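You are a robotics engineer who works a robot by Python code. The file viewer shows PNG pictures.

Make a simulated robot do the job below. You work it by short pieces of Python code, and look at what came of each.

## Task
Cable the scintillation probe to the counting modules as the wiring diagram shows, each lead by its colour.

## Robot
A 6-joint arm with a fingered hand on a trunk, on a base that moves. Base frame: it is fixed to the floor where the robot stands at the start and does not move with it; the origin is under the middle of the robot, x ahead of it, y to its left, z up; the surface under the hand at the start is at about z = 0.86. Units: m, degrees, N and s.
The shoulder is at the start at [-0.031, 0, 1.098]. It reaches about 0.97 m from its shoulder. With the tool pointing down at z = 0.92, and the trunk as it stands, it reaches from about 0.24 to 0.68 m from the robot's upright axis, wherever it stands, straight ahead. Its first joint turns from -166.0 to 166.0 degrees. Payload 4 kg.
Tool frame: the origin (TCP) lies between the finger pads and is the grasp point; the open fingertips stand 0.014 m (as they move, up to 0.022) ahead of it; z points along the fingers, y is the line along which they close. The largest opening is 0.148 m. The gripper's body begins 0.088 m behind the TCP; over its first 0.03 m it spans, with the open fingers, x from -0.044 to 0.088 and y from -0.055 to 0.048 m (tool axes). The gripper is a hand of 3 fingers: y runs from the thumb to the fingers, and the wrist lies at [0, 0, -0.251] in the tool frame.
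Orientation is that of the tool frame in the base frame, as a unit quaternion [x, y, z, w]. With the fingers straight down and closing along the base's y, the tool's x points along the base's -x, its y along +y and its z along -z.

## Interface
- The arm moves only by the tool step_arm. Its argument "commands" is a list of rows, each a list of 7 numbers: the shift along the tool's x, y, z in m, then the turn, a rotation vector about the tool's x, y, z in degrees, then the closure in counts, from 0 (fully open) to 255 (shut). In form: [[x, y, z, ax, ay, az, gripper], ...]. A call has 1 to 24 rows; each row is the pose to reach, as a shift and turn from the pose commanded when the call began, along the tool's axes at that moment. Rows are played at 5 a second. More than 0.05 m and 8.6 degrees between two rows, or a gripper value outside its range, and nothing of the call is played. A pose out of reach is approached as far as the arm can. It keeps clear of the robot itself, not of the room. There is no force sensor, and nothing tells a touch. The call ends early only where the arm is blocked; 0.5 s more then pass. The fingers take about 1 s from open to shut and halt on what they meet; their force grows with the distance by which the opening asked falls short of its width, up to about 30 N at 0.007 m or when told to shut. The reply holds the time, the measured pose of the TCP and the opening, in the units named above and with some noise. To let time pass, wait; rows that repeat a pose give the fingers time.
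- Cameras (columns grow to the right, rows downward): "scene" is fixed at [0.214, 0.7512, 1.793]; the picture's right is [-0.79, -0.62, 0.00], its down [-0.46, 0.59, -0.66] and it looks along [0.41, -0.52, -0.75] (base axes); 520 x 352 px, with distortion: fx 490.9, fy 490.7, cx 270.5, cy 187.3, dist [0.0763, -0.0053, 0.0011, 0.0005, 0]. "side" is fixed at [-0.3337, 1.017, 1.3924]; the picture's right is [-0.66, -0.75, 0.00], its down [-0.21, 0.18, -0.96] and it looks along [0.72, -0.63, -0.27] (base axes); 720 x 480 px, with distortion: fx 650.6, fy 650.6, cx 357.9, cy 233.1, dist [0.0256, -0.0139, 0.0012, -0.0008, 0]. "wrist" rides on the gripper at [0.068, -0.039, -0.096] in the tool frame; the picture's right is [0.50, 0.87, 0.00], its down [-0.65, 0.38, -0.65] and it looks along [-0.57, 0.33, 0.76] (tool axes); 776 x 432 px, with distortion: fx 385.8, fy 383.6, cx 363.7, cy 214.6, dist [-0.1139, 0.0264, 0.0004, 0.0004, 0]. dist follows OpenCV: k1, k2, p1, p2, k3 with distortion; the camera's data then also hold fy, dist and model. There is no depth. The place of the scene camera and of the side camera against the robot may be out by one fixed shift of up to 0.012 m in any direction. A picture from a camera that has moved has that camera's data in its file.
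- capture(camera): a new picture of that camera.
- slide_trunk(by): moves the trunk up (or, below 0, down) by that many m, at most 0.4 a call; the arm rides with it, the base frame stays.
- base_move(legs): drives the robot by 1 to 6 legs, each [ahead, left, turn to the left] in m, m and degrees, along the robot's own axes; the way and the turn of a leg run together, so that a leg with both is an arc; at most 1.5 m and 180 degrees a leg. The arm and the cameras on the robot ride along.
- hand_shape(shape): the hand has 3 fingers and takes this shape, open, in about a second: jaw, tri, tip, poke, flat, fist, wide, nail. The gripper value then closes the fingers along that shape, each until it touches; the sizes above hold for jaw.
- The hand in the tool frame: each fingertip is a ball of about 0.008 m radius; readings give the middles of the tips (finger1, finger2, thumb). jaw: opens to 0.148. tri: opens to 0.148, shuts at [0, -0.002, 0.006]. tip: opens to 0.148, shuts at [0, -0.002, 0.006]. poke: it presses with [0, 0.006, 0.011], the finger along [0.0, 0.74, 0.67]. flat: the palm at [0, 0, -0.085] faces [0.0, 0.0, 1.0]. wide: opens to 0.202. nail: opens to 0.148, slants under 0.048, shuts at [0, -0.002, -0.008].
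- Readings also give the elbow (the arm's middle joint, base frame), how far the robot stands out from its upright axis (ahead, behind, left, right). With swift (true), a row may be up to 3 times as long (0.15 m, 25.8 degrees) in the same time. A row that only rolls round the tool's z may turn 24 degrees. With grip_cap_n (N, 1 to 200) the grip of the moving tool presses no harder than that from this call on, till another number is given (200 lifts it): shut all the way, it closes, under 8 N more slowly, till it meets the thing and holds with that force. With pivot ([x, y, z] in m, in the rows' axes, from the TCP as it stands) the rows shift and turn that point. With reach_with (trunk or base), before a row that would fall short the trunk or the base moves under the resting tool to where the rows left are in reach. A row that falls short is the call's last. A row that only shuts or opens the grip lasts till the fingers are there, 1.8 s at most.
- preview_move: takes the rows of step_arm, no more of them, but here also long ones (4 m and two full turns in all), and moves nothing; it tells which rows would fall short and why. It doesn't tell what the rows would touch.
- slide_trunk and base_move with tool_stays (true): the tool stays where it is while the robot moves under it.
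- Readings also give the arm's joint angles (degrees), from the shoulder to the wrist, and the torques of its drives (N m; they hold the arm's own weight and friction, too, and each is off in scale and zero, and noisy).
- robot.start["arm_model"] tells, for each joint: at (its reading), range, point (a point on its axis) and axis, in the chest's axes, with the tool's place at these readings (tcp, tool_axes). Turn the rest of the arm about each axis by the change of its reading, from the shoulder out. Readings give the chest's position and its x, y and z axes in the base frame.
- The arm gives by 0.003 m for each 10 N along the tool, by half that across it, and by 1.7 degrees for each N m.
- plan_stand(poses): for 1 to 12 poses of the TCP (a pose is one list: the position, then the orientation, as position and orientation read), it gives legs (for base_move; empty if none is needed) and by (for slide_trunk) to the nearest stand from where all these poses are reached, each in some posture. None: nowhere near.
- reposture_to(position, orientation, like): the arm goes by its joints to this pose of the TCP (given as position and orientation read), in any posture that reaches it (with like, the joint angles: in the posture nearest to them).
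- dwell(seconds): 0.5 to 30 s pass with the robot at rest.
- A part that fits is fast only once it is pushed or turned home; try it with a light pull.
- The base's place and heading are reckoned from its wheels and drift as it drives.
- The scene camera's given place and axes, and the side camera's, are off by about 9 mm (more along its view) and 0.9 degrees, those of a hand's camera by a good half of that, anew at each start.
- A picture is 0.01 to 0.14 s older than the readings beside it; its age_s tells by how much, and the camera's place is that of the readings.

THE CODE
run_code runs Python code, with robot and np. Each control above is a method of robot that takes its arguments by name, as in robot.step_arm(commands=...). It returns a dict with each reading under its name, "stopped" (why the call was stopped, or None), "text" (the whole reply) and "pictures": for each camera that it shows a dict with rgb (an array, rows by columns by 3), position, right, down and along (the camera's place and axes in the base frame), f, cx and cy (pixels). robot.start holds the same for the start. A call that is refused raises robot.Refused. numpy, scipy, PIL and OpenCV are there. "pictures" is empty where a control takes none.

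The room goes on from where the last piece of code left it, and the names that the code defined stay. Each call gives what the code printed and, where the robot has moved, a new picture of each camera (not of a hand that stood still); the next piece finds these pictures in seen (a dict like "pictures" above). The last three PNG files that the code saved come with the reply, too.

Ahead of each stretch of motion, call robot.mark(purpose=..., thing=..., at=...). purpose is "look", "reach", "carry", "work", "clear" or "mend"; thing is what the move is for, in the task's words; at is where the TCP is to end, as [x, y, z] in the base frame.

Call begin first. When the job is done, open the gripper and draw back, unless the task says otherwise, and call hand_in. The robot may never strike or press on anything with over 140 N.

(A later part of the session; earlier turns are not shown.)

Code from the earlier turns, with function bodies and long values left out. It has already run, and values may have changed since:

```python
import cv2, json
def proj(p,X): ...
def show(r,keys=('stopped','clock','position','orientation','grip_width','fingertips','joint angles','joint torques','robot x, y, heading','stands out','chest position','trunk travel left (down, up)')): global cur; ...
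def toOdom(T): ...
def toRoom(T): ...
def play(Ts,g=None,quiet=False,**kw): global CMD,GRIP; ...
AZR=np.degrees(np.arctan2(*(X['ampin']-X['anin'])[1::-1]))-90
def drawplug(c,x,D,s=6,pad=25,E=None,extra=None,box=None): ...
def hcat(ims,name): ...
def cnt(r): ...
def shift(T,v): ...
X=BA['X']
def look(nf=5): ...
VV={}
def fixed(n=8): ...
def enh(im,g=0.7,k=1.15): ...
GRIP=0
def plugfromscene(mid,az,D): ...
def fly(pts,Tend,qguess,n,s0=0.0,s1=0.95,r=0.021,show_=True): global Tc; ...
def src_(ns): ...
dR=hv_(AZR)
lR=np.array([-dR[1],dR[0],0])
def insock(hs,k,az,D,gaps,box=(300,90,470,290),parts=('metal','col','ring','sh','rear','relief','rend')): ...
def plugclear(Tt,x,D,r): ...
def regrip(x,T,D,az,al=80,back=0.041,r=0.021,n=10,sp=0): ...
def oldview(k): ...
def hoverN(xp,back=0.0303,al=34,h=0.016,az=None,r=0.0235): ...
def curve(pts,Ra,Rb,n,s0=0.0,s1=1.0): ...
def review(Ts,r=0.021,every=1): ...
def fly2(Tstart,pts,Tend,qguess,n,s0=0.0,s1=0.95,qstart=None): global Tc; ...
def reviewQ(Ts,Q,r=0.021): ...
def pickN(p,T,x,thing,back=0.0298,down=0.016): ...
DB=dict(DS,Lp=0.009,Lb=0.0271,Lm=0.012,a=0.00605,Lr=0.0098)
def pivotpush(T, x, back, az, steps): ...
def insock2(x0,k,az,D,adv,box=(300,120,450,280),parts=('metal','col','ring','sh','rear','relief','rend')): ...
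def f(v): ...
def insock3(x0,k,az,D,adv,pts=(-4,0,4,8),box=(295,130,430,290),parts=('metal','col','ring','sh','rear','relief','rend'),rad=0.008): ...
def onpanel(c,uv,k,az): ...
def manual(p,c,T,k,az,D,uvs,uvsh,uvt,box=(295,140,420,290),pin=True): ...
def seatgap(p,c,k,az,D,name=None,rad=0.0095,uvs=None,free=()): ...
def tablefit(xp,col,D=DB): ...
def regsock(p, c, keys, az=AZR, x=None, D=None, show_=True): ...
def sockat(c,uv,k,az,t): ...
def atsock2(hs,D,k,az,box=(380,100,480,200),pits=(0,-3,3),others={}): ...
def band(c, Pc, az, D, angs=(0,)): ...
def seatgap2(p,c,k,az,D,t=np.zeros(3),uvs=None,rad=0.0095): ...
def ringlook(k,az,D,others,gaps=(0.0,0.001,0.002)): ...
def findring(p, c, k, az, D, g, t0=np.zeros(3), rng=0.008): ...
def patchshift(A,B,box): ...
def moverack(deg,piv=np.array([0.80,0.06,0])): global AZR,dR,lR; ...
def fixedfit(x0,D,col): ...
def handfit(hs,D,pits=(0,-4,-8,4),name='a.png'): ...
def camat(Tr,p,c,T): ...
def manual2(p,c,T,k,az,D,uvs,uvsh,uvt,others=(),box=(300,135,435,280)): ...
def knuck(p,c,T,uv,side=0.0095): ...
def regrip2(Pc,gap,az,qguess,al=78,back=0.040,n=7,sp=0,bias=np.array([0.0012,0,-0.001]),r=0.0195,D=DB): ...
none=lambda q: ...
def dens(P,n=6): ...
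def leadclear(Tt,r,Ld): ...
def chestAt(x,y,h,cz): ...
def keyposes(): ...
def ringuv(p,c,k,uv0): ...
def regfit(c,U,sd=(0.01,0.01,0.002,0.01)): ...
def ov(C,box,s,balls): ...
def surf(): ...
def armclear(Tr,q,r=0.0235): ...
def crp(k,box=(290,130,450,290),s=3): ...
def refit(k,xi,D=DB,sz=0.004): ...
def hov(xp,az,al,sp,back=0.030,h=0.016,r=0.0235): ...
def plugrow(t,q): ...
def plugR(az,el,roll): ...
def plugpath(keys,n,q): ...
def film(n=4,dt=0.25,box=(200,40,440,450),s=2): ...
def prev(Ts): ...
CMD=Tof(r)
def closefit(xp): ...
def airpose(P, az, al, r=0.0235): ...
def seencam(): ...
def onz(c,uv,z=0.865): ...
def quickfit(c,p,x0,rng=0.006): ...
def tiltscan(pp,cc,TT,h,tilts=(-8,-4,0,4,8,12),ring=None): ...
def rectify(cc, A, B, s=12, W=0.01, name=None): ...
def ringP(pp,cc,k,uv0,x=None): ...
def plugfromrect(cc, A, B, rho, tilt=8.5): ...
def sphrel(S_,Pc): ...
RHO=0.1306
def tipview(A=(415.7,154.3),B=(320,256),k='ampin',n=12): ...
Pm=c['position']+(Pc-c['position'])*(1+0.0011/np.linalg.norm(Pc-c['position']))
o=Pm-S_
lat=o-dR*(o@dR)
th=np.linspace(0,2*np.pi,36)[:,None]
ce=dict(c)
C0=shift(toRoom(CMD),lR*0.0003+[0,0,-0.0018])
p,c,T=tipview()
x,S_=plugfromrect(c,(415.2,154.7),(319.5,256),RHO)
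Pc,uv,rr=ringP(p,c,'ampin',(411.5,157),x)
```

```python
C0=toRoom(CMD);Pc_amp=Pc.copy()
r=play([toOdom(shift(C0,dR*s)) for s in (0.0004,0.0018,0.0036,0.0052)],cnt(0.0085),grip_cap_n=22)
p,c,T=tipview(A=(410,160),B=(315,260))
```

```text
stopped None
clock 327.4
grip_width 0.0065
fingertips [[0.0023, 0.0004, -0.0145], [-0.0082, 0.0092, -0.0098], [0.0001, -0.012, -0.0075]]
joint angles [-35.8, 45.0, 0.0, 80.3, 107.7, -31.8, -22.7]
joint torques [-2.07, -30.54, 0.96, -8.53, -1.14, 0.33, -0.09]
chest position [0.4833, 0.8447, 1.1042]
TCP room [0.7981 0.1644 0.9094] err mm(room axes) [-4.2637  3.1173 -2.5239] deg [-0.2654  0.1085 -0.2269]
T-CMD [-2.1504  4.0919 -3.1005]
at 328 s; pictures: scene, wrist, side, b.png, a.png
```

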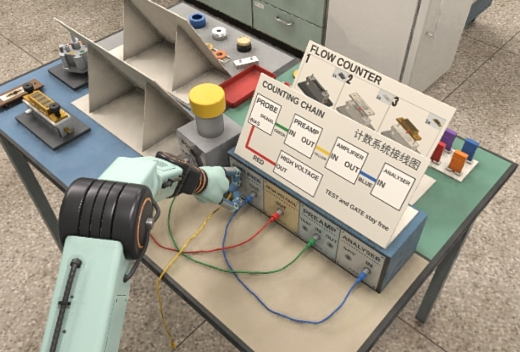

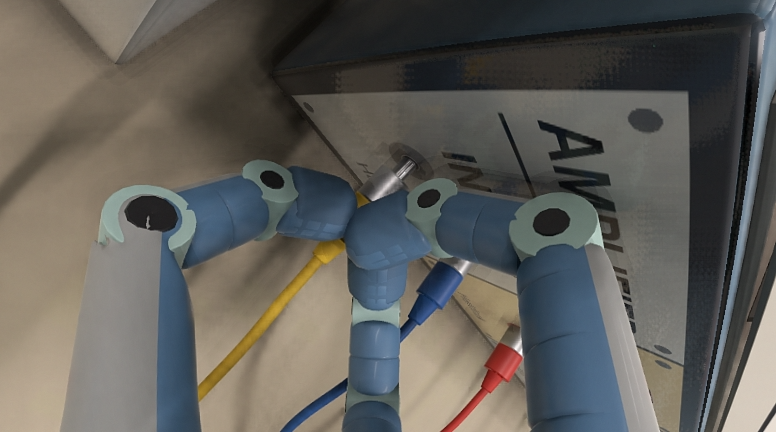

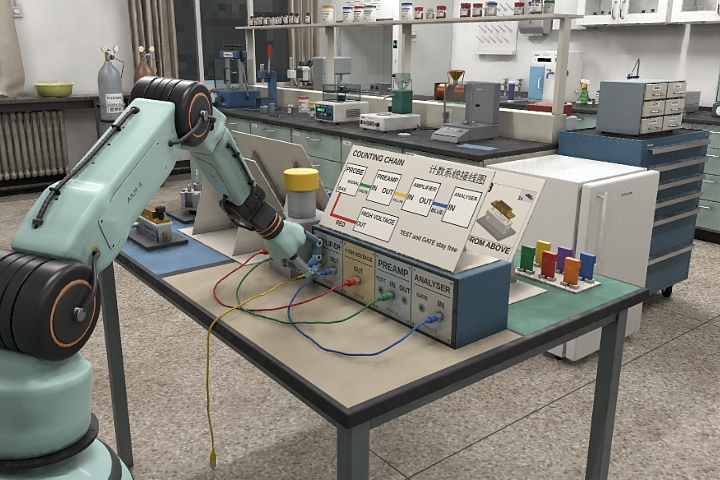

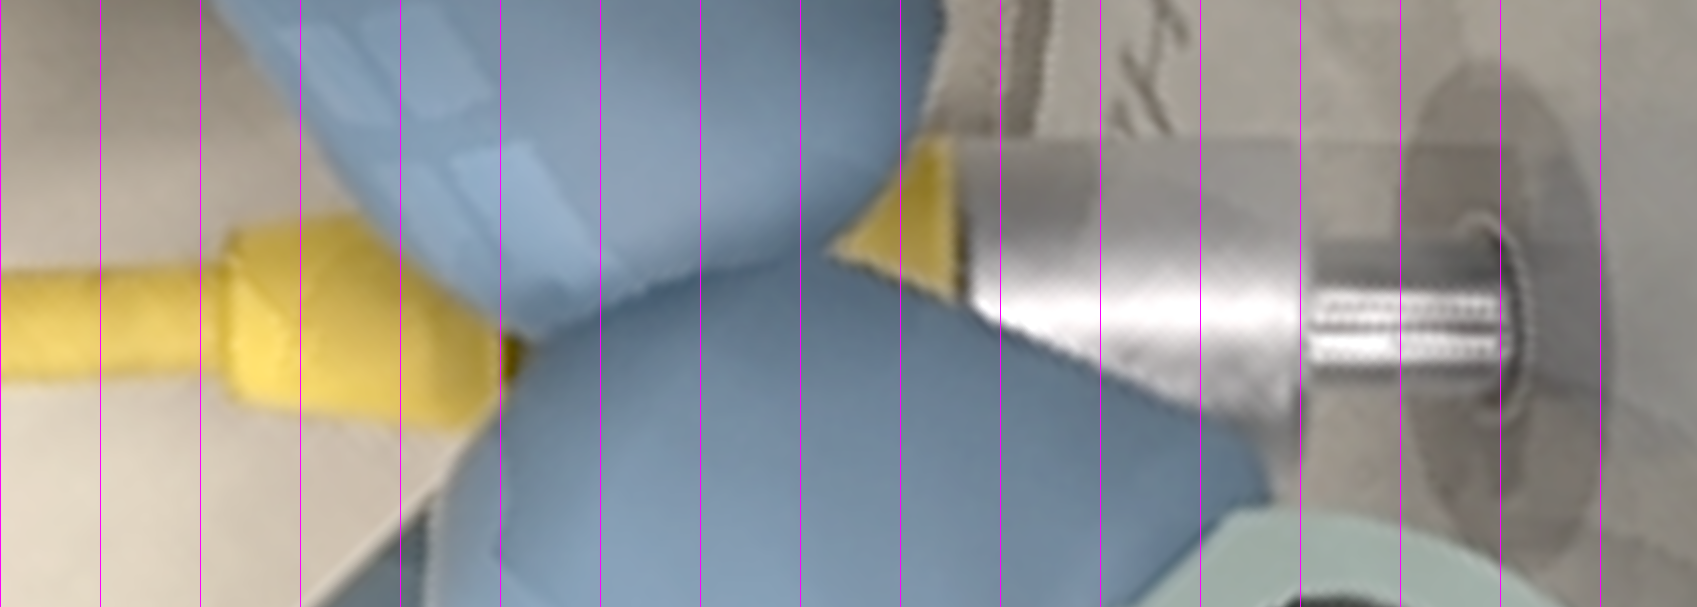

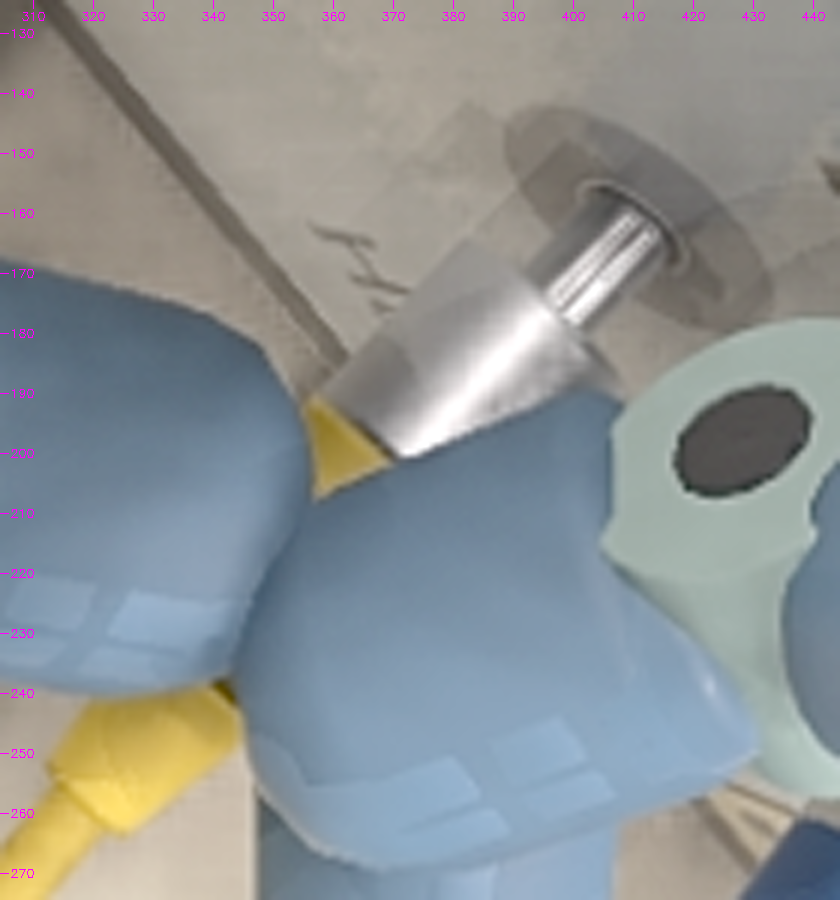

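```python
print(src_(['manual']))
xs_,S_=plugfromrect(c,(417,154),(319,258),RHO,tilt=4);Pc,uv,rr=ringP(p,c,'ampin',(410.5,160.5),xs_);print(uv,rr,Pc,xs_)
o_=manual2(p,c,T,'ampin',AZR,DB,(409.7,161.2),(395.5,177),(319,258))
```

```text
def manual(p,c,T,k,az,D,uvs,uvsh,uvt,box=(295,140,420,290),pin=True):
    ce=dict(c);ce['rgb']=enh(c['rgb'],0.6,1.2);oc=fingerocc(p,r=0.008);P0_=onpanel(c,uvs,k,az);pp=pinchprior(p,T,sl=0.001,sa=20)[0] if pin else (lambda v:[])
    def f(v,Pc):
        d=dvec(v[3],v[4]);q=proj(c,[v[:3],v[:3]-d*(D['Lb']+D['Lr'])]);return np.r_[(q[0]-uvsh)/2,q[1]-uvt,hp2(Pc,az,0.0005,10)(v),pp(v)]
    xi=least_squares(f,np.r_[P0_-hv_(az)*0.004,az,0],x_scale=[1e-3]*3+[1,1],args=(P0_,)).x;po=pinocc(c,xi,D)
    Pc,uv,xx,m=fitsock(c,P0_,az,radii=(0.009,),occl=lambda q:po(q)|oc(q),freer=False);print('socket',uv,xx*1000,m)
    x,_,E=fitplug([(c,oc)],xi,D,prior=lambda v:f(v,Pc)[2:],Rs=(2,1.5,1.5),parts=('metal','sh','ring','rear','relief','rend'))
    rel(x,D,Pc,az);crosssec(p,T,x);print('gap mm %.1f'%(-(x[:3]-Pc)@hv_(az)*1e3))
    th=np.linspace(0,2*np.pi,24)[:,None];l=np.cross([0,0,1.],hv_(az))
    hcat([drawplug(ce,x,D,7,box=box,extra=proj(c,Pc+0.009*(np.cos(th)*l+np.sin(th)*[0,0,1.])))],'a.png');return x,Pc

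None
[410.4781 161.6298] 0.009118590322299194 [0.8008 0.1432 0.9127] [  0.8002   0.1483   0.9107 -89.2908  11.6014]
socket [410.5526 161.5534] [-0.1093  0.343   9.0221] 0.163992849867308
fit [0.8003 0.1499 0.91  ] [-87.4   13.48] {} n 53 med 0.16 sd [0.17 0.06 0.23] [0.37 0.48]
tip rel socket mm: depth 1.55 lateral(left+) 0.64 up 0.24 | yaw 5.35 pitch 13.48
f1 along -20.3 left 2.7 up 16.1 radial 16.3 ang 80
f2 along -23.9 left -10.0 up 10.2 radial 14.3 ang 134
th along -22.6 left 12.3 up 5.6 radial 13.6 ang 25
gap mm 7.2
at 328 s; pictures: a.png
```

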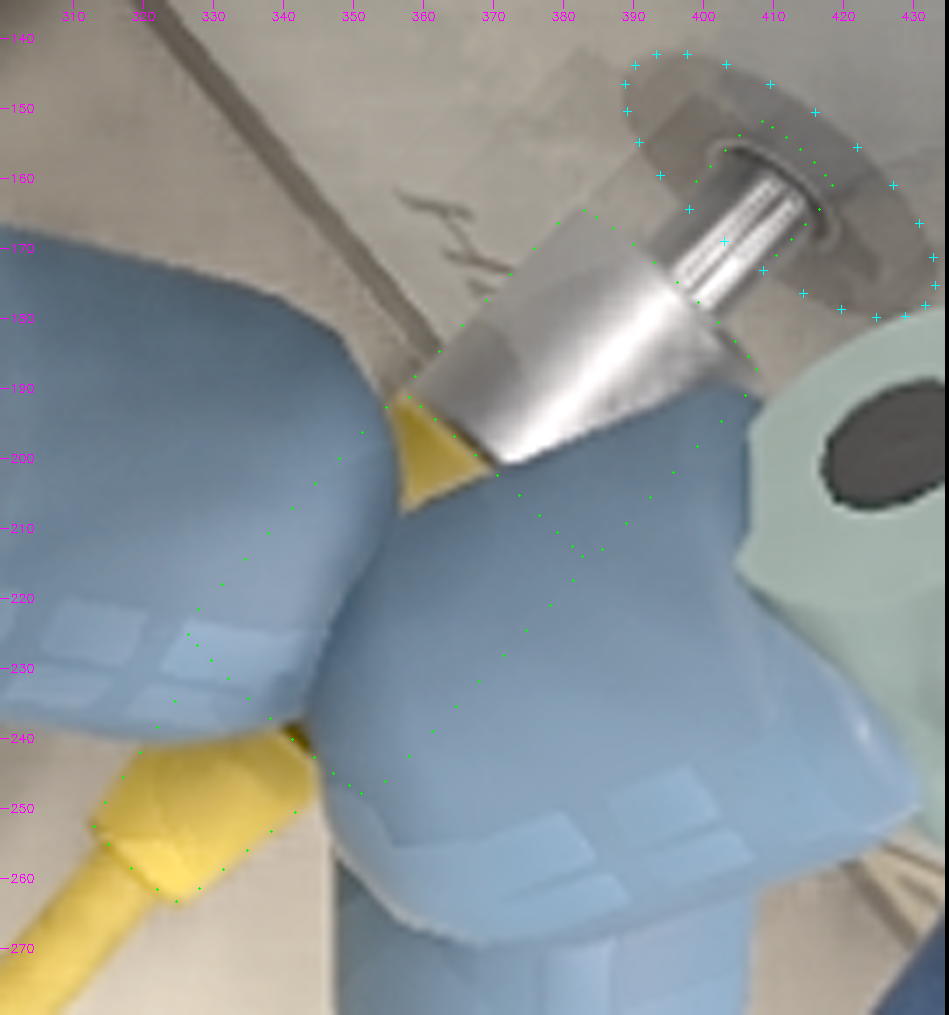

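```python
C0=toRoom(CMD);v=lR*0.0019+np.array([0,0,0.0042])
r=play([toOdom(shift(C0,v*a+dR*s)) for a,s in ((0.4,0.0003),(0.8,0.001),(1,0.002))])
p,c,T=tipview(A=(410,160),B=(315,260))
```

```text
stopped None
clock 328.6
grip_width 0.0062
fingertips [[0.0025, 0.0012, -0.0143], [-0.0096, 0.0081, -0.0085], [0.0, -0.0131, -0.0071]]
joint angles [-35.9, 45.0, 0.0, 79.5, 109.2, -32.2, -24.5]
joint torques [-0.13, -30.86, 1.05, -9.49, -1.49, 0.2, -0.09]
chest position [0.4827, 0.8448, 1.1037]
TCP room [0.8013 0.1628 0.9146] err mm(room axes) [-2.863   3.5956 -1.5239] deg [-0.2883  0.0029 -0.325 ]
T-CMD [-2.2501  5.7168 -2.2633]
at 329 s; pictures: scene, wrist, side, b.png, a.png
```

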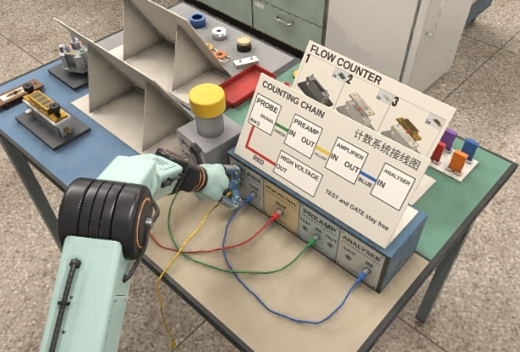

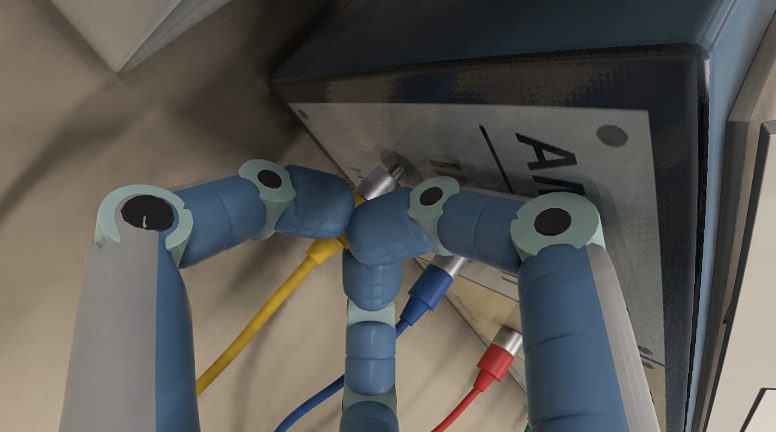

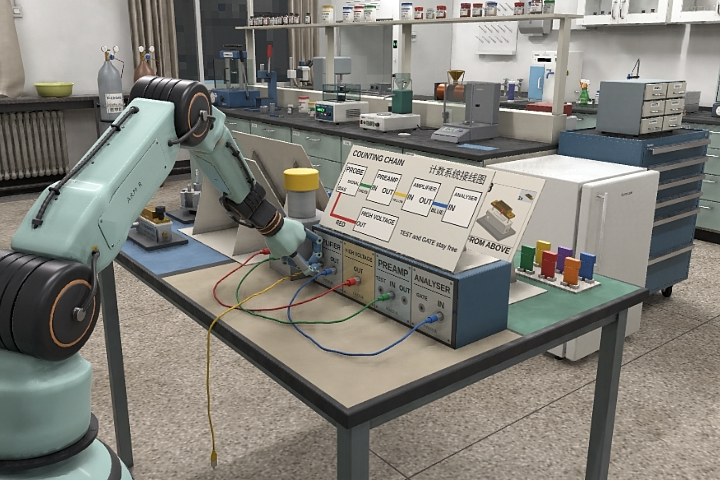

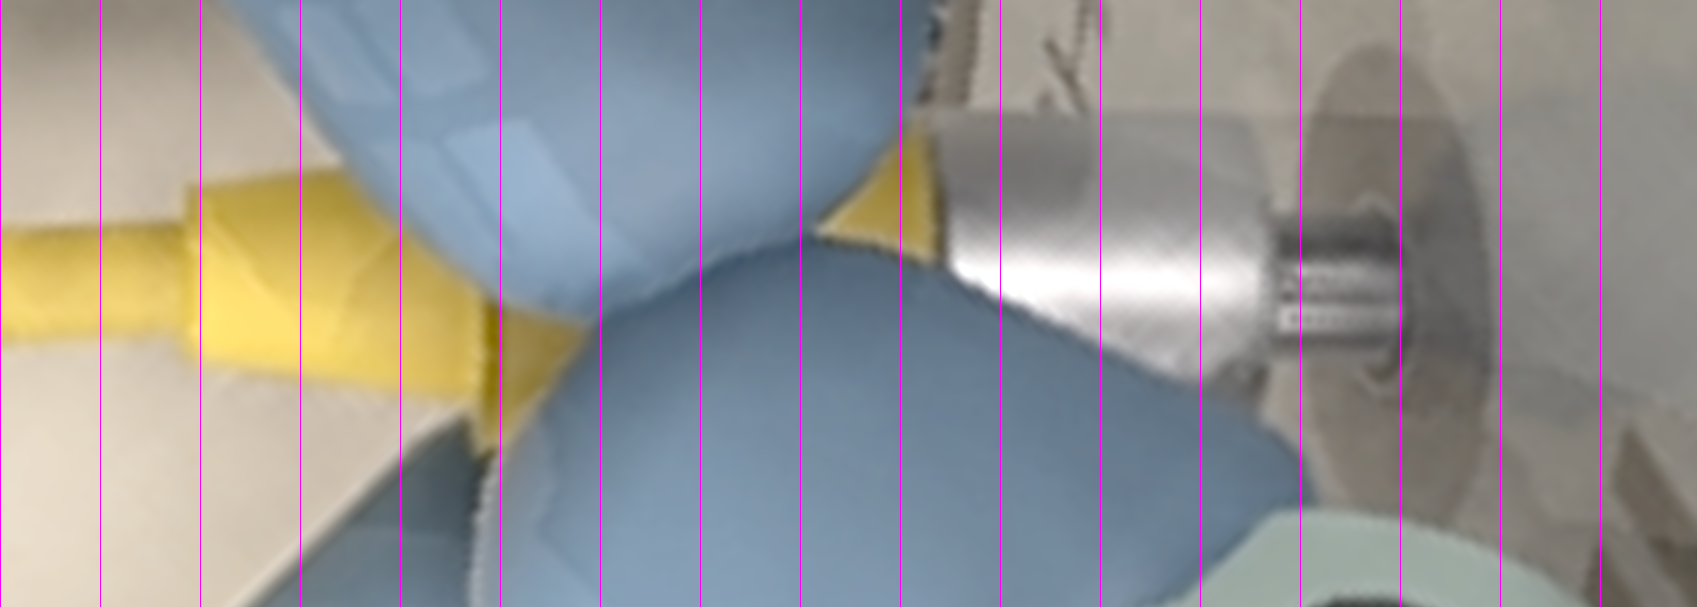

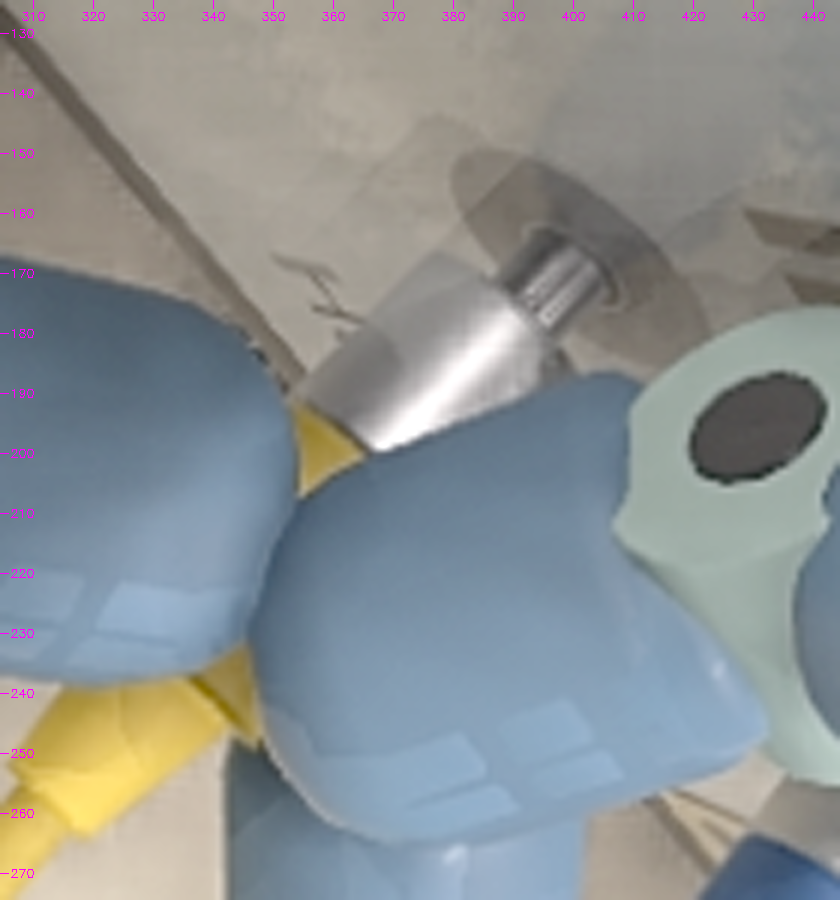

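```python
p,c,T=look(8)
print(T, CMD, GRIP)
from PIL import Image
Image.fromarray(c['rgb'].astype('uint8')).save('w.png')
im=c['rgb'][120:300,280:460].astype('uint8')
Image.fromarray(im).resize((900,900),Image.BICUBIC).save('a.png')
cs,cc=fixed(4)
Image.fromarray(cs['rgb'].astype('uint8')).resize((1080,720),Image.BICUBIC).save('s.png')
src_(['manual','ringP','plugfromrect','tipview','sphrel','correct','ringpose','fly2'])
print(DB, X.keys())
```

```text
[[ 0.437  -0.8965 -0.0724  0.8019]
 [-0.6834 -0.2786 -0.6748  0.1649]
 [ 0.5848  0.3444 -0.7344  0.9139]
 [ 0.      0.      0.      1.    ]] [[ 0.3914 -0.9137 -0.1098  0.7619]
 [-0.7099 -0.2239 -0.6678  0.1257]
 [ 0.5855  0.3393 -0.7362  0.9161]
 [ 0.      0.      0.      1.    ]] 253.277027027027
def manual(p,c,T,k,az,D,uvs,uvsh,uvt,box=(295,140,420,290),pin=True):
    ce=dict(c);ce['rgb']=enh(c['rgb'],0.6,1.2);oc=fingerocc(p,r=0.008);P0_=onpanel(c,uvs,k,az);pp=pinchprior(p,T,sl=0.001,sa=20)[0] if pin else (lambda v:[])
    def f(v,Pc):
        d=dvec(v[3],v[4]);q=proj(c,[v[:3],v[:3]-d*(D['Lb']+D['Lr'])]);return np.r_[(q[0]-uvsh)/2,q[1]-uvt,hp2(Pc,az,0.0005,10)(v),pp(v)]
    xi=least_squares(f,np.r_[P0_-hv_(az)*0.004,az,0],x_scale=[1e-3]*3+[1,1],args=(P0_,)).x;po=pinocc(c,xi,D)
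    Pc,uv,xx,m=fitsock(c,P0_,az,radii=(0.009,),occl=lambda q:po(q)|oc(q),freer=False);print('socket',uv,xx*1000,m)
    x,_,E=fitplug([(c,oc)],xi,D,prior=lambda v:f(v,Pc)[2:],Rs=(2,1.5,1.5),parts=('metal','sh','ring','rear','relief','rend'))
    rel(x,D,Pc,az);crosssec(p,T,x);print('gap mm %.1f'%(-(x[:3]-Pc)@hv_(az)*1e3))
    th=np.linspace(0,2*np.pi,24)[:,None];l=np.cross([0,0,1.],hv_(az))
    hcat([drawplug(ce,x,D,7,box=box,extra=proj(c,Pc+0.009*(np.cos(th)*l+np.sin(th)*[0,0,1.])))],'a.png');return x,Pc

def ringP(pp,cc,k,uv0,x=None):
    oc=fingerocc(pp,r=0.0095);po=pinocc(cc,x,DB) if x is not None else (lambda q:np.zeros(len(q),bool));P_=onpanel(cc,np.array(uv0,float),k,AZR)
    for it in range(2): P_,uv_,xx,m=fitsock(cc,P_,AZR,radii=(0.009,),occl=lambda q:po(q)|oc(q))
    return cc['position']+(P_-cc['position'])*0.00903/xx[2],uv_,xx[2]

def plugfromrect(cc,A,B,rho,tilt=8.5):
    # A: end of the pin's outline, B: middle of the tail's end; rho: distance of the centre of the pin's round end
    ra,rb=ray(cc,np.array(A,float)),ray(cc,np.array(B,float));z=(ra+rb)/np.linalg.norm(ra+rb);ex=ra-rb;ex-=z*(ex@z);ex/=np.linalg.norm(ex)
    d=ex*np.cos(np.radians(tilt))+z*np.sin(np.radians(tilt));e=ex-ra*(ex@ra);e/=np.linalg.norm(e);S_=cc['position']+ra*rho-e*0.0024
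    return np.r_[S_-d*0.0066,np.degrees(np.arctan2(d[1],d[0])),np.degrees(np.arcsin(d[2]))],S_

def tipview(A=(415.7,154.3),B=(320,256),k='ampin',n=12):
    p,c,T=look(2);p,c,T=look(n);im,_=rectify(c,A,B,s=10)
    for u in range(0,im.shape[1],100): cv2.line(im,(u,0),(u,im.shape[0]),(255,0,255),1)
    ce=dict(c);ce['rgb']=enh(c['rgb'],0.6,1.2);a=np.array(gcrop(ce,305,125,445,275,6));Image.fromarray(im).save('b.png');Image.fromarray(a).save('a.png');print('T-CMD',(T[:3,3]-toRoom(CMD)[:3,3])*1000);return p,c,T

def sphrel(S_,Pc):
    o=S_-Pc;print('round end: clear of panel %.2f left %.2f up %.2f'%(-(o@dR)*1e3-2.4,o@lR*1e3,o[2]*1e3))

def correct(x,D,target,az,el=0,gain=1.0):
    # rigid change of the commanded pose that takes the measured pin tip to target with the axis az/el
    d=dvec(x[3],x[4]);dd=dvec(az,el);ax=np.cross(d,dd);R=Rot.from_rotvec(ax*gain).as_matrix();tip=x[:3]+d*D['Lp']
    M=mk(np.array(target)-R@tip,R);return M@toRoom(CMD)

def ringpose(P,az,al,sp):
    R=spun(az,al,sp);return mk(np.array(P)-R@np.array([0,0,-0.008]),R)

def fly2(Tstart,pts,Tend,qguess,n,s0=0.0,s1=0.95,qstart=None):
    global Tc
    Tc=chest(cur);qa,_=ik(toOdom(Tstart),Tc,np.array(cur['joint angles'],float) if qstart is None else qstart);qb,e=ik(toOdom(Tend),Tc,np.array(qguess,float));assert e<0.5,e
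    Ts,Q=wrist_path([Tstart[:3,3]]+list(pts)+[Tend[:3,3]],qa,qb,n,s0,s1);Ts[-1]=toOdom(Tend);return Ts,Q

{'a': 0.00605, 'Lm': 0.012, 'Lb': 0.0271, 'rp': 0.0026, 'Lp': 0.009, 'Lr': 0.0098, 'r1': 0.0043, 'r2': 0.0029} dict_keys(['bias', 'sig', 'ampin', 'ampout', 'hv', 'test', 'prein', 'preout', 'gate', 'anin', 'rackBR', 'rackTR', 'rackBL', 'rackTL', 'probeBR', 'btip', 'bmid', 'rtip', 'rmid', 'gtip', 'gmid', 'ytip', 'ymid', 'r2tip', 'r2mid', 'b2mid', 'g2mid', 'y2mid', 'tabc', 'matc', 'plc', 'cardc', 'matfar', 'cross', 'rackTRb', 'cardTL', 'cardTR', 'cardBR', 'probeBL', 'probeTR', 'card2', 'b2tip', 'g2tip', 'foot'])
at 329 s; pictures: w.png, a.png, s.png
```

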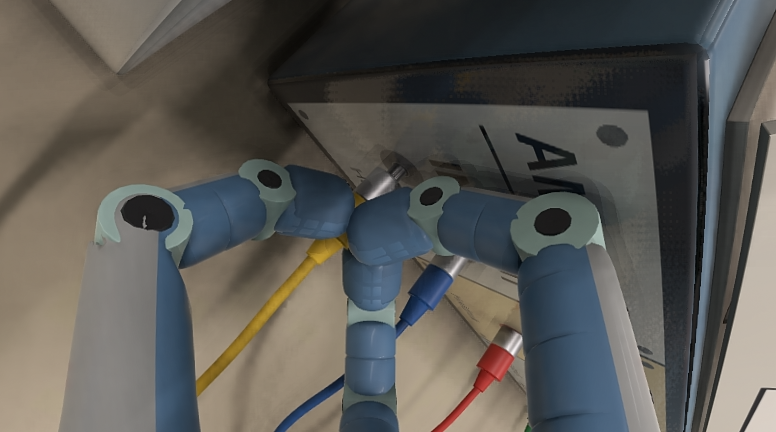

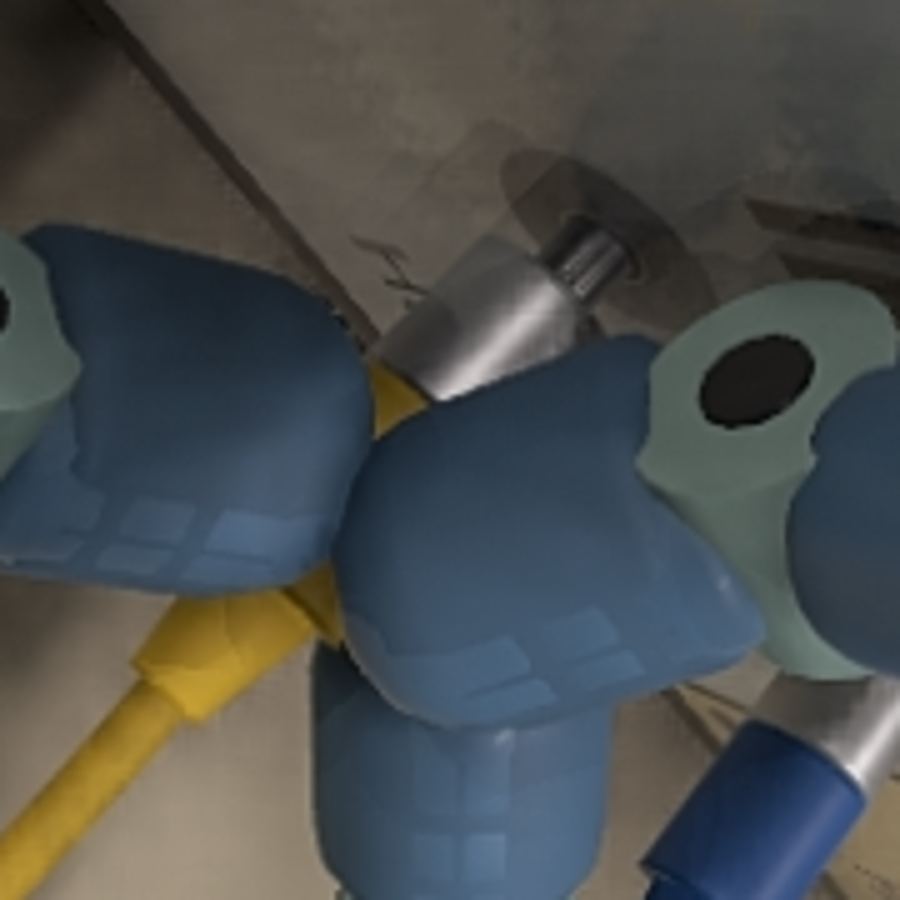

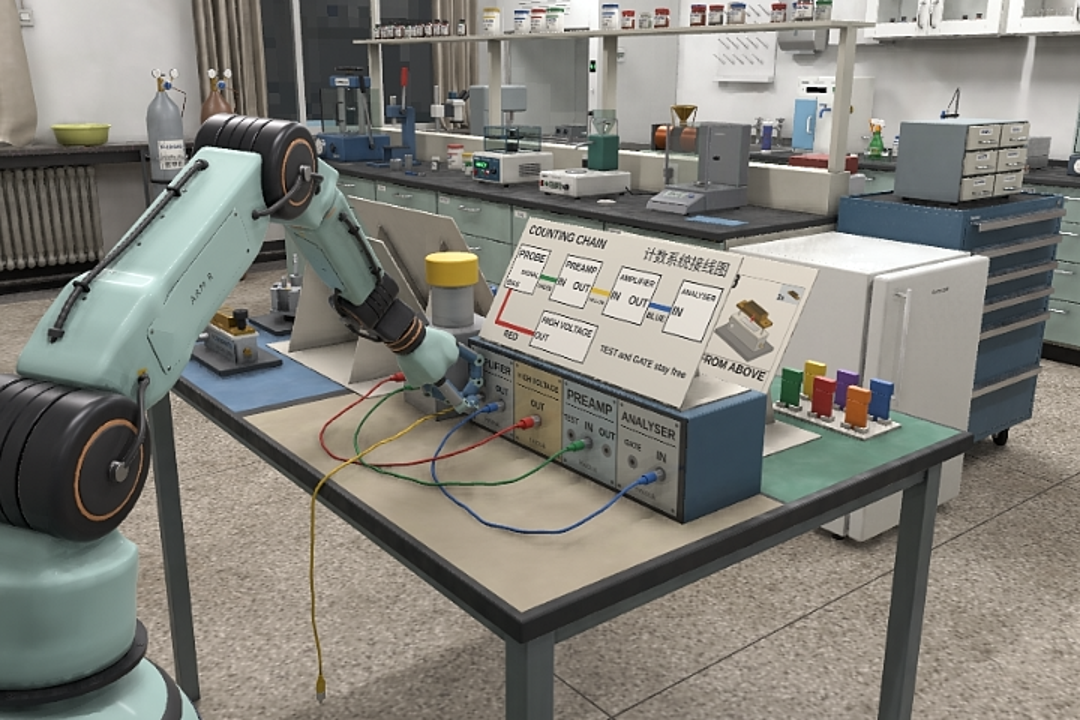

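```python
x,Pc=manual2(p,c,T,'ampin',AZR,DB,(401.5,168.5),(390,180),(313,258),others=())
print(x,Pc,Pc_amp)
print(np.array(p['tips']), p.keys())
print(cur['joint angles'],cur['joint torques'] if 'joint torques' in cur else None)
print(toRoom(CMD))
```

```text
socket [400.5681 167.4811] [ 0.5046 -0.1388  9.0249] 0.3352764908905214
fit [0.7999 0.1503 0.9103] [-96.66   2.09] {} n 54 med 0.25 sd [0.13 0.11 0.19] [0.46 0.61]
tip rel socket mm: depth 1.41 lateral(left+) 1.14 up 1.26 | yaw -3.91 pitch 2.09
f1 along -21.8 left 0.4 up 16.7 radial 16.7 ang 89
f2 along -23.2 left -11.7 up 7.8 radial 14.0 ang 146
th along -24.4 left 11.5 up 5.1 radial 12.6 ang 24
gap mm 7.6
[  0.7999   0.1503   0.9103 -96.662    2.0888] [0.7978 0.1428 0.9094] [0.8002 0.1435 0.9123]
[[ 0.0025  0.0012 -0.0143]
 [-0.0096  0.0081 -0.0085]
 [ 0.     -0.0131 -0.0071]] dict_keys(['position', 'right', 'down', 'along', 'f', 'cx', 'cy', 'fy', 'dist', 'model', 'age_s', 'rgb', 'r', 'T', 'tips'])
[-35.9, 45.0, 0.0, 79.5, 109.2, -32.2, -24.5] [-0.13, -30.86, 1.05, -9.49, -1.49, 0.2, -0.09]
[[ 0.4333 -0.8986 -0.0695  0.8041]
 [-0.6851 -0.2784 -0.6732  0.1592]
 [ 0.5855  0.3393 -0.7362  0.9161]
 [ 0.      0.      0.      1.    ]]
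at 329 s; pictures: a.png
```

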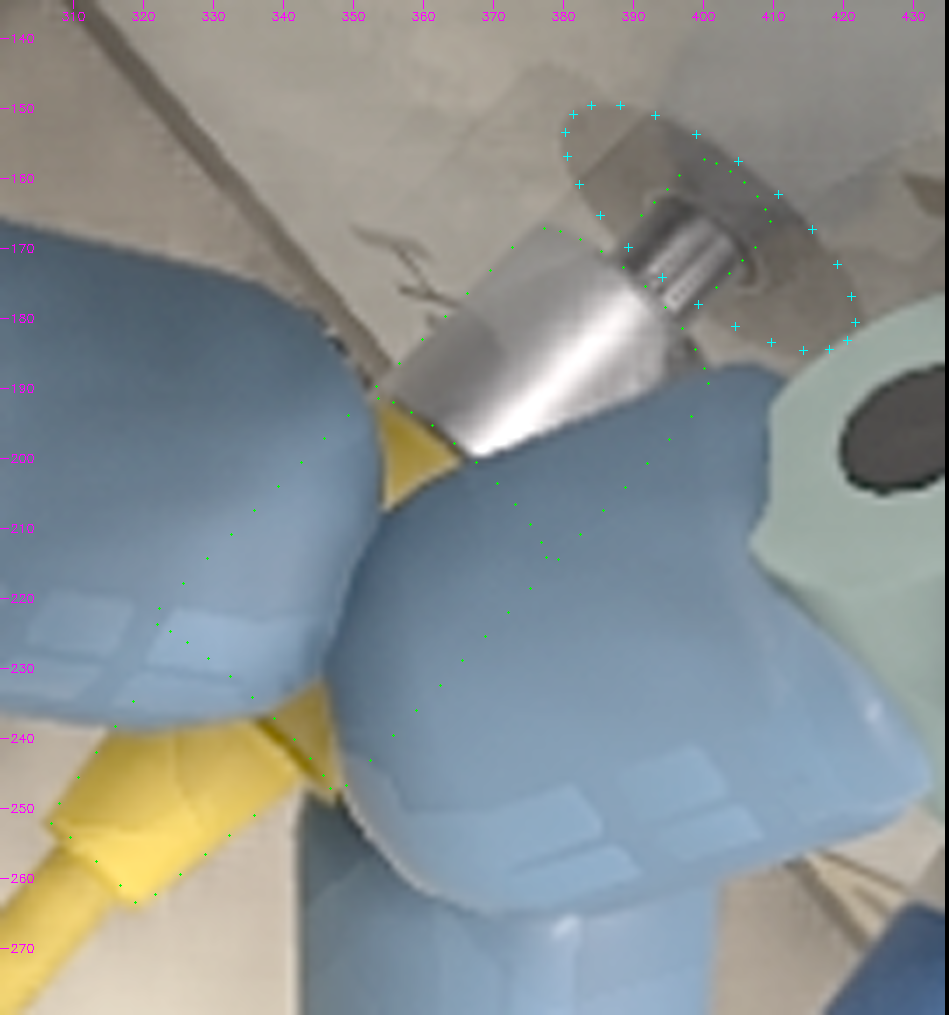

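```python
for nm,v in VV.items():
    if v.get('kind')=='w' and 'p' in v:
        pp=v['p']
        try:
            Tt=pp['T'];z=Tt[:3,2]
            tips=np.array(pp['tips']);rr=np.linalg.norm(tips[:,:2]-tips[:,:2].mean(0),axis=1).mean()
            if Tt[2,3]<0.93 and Tt[2,3]>0.89: print(nm,v.get('st'),np.round(Tt[:3,3],4),'al %.0f'%np.degrees(np.arccos(-z[2])),'r %.1f'%(rr*1e3), pp['r'].get('clock') if isinstance(pp['r'],dict) else '')
        except Exception as e: print(nm,e)
```

```text
w33 3 [1.0319 0.303  0.9273] al 56 r 12.8 None
w34 3 [0.878  0.1739 0.9257] al 57 r 13.9 None
w35 3 [1.0104 0.2566 0.9056] al 56 r 19.7 None
w41 3 [0.8785 0.175  0.9252] al 55 r 11.4 None
w42 3 [0.8754 0.1602 0.9252] al 55 r 12.2 None
w47 3 [0.7985 0.1507 0.8971] al 56 r 21.7 None
w51 3 [0.8084 0.1742 0.9016] al 42 r 25.5 None
w52 3 [0.8084 0.1742 0.9016] al 42 r 25.5 None
w53 3 [0.7983 0.2059 0.919 ] al 48 r 81.5 None
w74 3 [0.8016 0.2086 0.9075] al 34 r 81.0 None
w87 3 [0.8757 0.163  0.9189] al 72 r 11.9 None
w88 3 [0.8757 0.163  0.9189] al 72 r 11.9 None
w89 3 [0.8757 0.163  0.9189] al 72 r 11.9 None
w90 3 [0.8756 0.1559 0.9177] al 75 r 11.6 None
w91 3 [0.8756 0.1559 0.9177] al 75 r 11.6 None
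w92 3 [0.875 0.15  0.919] al 75 r 12.0 None
w93 3 [0.875 0.15  0.919] al 75 r 12.0 None
w94 3 [0.8749 0.1502 0.9189] al 75 r 11.5 None
w95 3 [0.8749 0.1502 0.9189] al 75 r 11.5 None
w96 3 [0.874  0.1488 0.9178] al 75 r 10.9 None
w97 3 [0.874  0.1488 0.9178] al 75 r 10.9 None
w98 3 [0.8722 0.1432 0.9186] al 75 r 11.3 None
w99 3 [0.8722 0.1432 0.9186] al 75 r 11.3 None
w100 3 [0.8767 0.1686 0.9139] al 79 r 17.2 None
w101 3 [0.8767 0.1686 0.9139] al 79 r 17.2 None
w102 3 [0.8727 0.1652 0.9152] al 83 r 9.0 None
w103 3 [0.8727 0.1652 0.9152] al 83 r 9.0 None
w104 3 [0.8744 0.1621 0.9131] al 83 r 9.5 None
w105 3 [0.8744 0.1621 0.9131] al 83 r 9.5 None
w106 3 [0.8739 0.173  0.9167] al 83 r 21.2 None
w107 3 [0.8739 0.173  0.9167] al 83 r 21.2 None
w114 3 [0.5113 0.2891 0.8935] al 34 r 15.0 None
w115 3 [0.5113 0.2891 0.8935] al 34 r 15.0 None
w116 3 [0.631  0.1764 0.9123] al 35 r 14.7 None
w117 3 [0.631  0.1764 0.9123] al 35 r 14.7 None
w118 3 [0.628  0.1681 0.9153] al 35 r 14.7 None
w119 3 [0.628  0.1681 0.9153] al 35 r 14.7 None
w120 3 [0.6271 0.1561 0.9145] al 35 r 13.2 None
w121 3 [0.6271 0.1561 0.9145] al 35 r 13.2 None
w122 3 [0.6304 0.1798 0.9128] al 80 r 20.7 None
w123 3 [0.6304 0.1798 0.9128] al 80 r 20.7 None
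w124 3 [0.6282 0.1576 0.9152] al 80 r 8.8 None
w125 3 [0.6282 0.1576 0.9152] al 80 r 8.8 None
w126 3 [0.6279 0.1571 0.9152] al 80 r 8.9 None
w127 3 [0.6279 0.1571 0.9152] al 80 r 8.9 None
w133 3 [0.4983 0.2388 0.8939] al 34 r 13.3 None
w134 3 [0.4983 0.2388 0.8939] al 34 r 13.3 None
w137 3 [0.3904 0.1908 0.914 ] al 44 r 12.2 None
w138 3 [0.3904 0.1908 0.914 ] al 44 r 12.2 None
w139 3 [0.383  0.1806 0.9141] al 46 r 12.2 None
w140 3 [0.383  0.1806 0.9141] al 46 r 12.2 None
w141 3 [0.3825 0.1729 0.9149] al 46 r 11.4 None
w142 3 [0.3825 0.1729 0.9149] al 46 r 11.4 None
w143 3 [0.3811 0.1719 0.9162] al 61 r 10.4 None
w144 3 [0.3811 0.1719 0.9162] al 61 r 10.4 None
w145 3 [0.3809 0.1706 0.92  ] al 61 r 11.6 None
w146 3 [0.3809 0.1706 0.92  ] al 61 r 11.6 None
w147 3 [0.3809 0.1639 0.9198] al 61 r 11.6 None
w148 3 [0.3809 0.1639 0.9198] al 61 r 11.6 None
w149 3 [0.3817 0.1622 0.9201] al 61 r 11.3 None
w150 3 [0.3817 0.1622 0.9201] al 61 r 11.3 None
w151 3 [0.3865 0.1772 0.9233] al 61 r 26.8 None
w152 3 [0.3865 0.1772 0.9233] al 61 r 26.8 None
w153 3 [0.3837 0.1867 0.9124] al 78 r 19.2 None
w154 3 [0.3837 0.1867 0.9124] al 78 r 19.2 None
w155 3 [0.3845 0.1832 0.9122] al 78 r 9.3 None
w156 3 [0.3845 0.1832 0.9122] al 78 r 9.3 None
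w157 3 [0.3847 0.1816 0.9143] al 78 r 9.2 None
w158 3 [0.3847 0.1816 0.9143] al 78 r 9.2 None
w159 3 [0.3857 0.1915 0.9177] al 78 r 22.0 None
w160 3 [0.3857 0.1915 0.9177] al 78 r 22.0 None
w165 3 [0.4807 0.3657 0.893 ] al 34 r 13.6 None
w166 3 [0.4807 0.3657 0.893 ] al 34 r 13.6 None
w167 3 [0.5203 0.1739 0.913 ] al 44 r 13.8 None
w168 3 [0.5203 0.1739 0.913 ] al 44 r 13.8 None
w169 3 [0.5163 0.1652 0.9123] al 43 r 13.8 None
w170 3 [0.5163 0.1652 0.9123] al 43 r 13.8 None
w171 3 [0.5152 0.1604 0.9156] al 43 r 8.1 None
w172 3 [0.5152 0.1604 0.9156] al 43 r 8.1 None
w173 3 [0.5149 0.1525 0.9127] al 43 r 7.6 None
w174 3 [0.5149 0.1525 0.9127] al 43 r 7.6 None
w175 3 [0.5136 0.151  0.9127] al 43 r 7.8 None
w176 3 [0.5136 0.151  0.9127] al 43 r 7.8 None
w177 3 [0.5143 0.1494 0.9132] al 43 r 8.7 None
w178 3 [0.5143 0.1494 0.9132] al 43 r 8.7 None
w179 3 [0.5186 0.1695 0.919 ] al 43 r 21.9 None
w180 3 [0.5186 0.1695 0.919 ] al 43 r 21.9 None
w181 3 [0.5171 0.1677 0.9113] al 78 r 19.9 None
w182 3 [0.5171 0.1677 0.9113] al 78 r 19.9 None
w183 3 [0.5155 0.1653 0.9144] al 78 r 9.4 None
w184 3 [0.5155 0.1653 0.9144] al 78 r 9.4 None
w185 3 [0.5175 0.1749 0.9184] al 78 r 21.4 None
w186 3 [0.5175 0.1749 0.9184] al 78 r 21.4 None
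w191 3 [0.7929 0.2431 0.8953] al 34 r 12.9 None
w192 3 [0.7929 0.2431 0.8953] al 34 r 12.9 None
w193 3 [0.7786 0.2269 0.9088] al 36 r 12.9 None
w194 3 [0.7786 0.2269 0.9088] al 36 r 12.9 None
w195 3 [0.7121 0.1522 0.9139] al 43 r 12.9 None
w196 3 [0.7121 0.1522 0.9139] al 43 r 12.9 None
w197 3 [0.7078 0.1454 0.9126] al 43 r 12.9 None
w198 3 [0.7078 0.1454 0.9126] al 43 r 12.9 None
w199 3 [0.7065 0.138  0.9121] al 42 r 9.5 None
w200 3 [0.7065 0.138  0.9121] al 42 r 9.5 None
w201 3 [0.7066 0.1359 0.9126] al 42 r 9.0 None
w202 3 [0.7066 0.1359 0.9126] al 42 r 9.0 None
w203 3 [0.7114 0.1547 0.9122] al 78 r 19.1 None
w204 3 [0.7114 0.1547 0.9122] al 78 r 19.1 None
w205 3 [0.7095 0.1465 0.913 ] al 78 r 9.4 None
w206 3 [0.7095 0.1465 0.913 ] al 78 r 9.4 None
w207 3 [0.7097 0.1447 0.9133] al 78 r 9.4 None
w208 3 [0.7097 0.1447 0.9133] al 78 r 9.4 None
w209 3 [0.7093 0.1439 0.9155] al 78 r 9.8 None
w210 3 [0.7093 0.1439 0.9155] al 78 r 9.8 None
w211 3 [0.7093 0.1439 0.9155] al 78 r 9.8 None
w224 4 [0.3929 0.4095 0.8971] al 34 r 13.1 None
w225 4 [0.3929 0.4095 0.8971] al 34 r 13.1 None
w241 4 [0.7578 0.1455 0.9104] al 41 r 13.4 None
w242 4 [0.7578 0.1455 0.9104] al 41 r 13.4 None
w243 4 [0.759  0.1382 0.9139] al 44 r 13.4 None
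w244 4 [0.759  0.1382 0.9139] al 44 r 13.4 None
w245 4 [0.7584 0.1343 0.915 ] al 44 r 13.4 None
w246 4 [0.7584 0.1343 0.915 ] al 44 r 13.4 None
w247 4 [0.7573 0.1292 0.9132] al 44 r 9.5 None
w248 4 [0.7573 0.1292 0.9132] al 44 r 9.5 None
w249 4 [0.7573 0.1292 0.9132] al 44 r 9.5 None
w250 4 [0.7573 0.1292 0.9132] al 44 r 9.5 None
w261 4 [0.7589 0.1572 0.9095] al 44 r 13.0 None
w262 4 [0.7589 0.1572 0.9095] al 44 r 13.0 None
w263 4 [0.7589 0.1572 0.9095] al 44 r 13.0 None
w264 4 [0.7588 0.137  0.9091] al 43 r 13.0 None
w265 4 [0.7588 0.137  0.9091] al 43 r 13.0 None
w266 4 [0.7557 0.1349 0.9132] al 43 r 13.0 None
w267 4 [0.7557 0.1349 0.9132] al 43 r 13.0 None
w268 4 [0.7577 0.1333 0.9103] al 43 r 12.4 None
w269 4 [0.7577 0.1333 0.9103] al 43 r 12.4 None
w270 4 [0.7562 0.1313 0.9094] al 43 r 9.2 None
w271 4 [0.7562 0.1313 0.9094] al 43 r 9.2 None
w272 4 [0.7593 0.1295 0.9146] al 43 r 9.8 None
w273 4 [0.7593 0.1295 0.9146] al 43 r 9.8 None
w274 4 [0.7593 0.1295 0.9146] al 43 r 9.8 None
at 329 s; pictures: none, as the robot has not moved
```

```python
def cropv(nm,box=(290,125,445,280),s=4):
    im=enh(VV[nm]['p']['rgb'],0.6,1.2).astype('uint8')[box[1]:box[3],box[0]:box[2]]
    im=cv2.resize(im,None,fx=s,fy=s,interpolation=cv2.INTER_CUBIC);cv2.putText(im,nm,(10,30),0,1,(255,0,255),2);return im
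rows_=[np.hstack([cropv(n) for n in r_]) for r_ in (['w178','w180','w182'],['w200','w202','w204'],['w269','w271','w274'])]
Image.fromarray(np.vstack(rows_)).save('a.png')
```

```text
at 329 s; pictures: a.png
```

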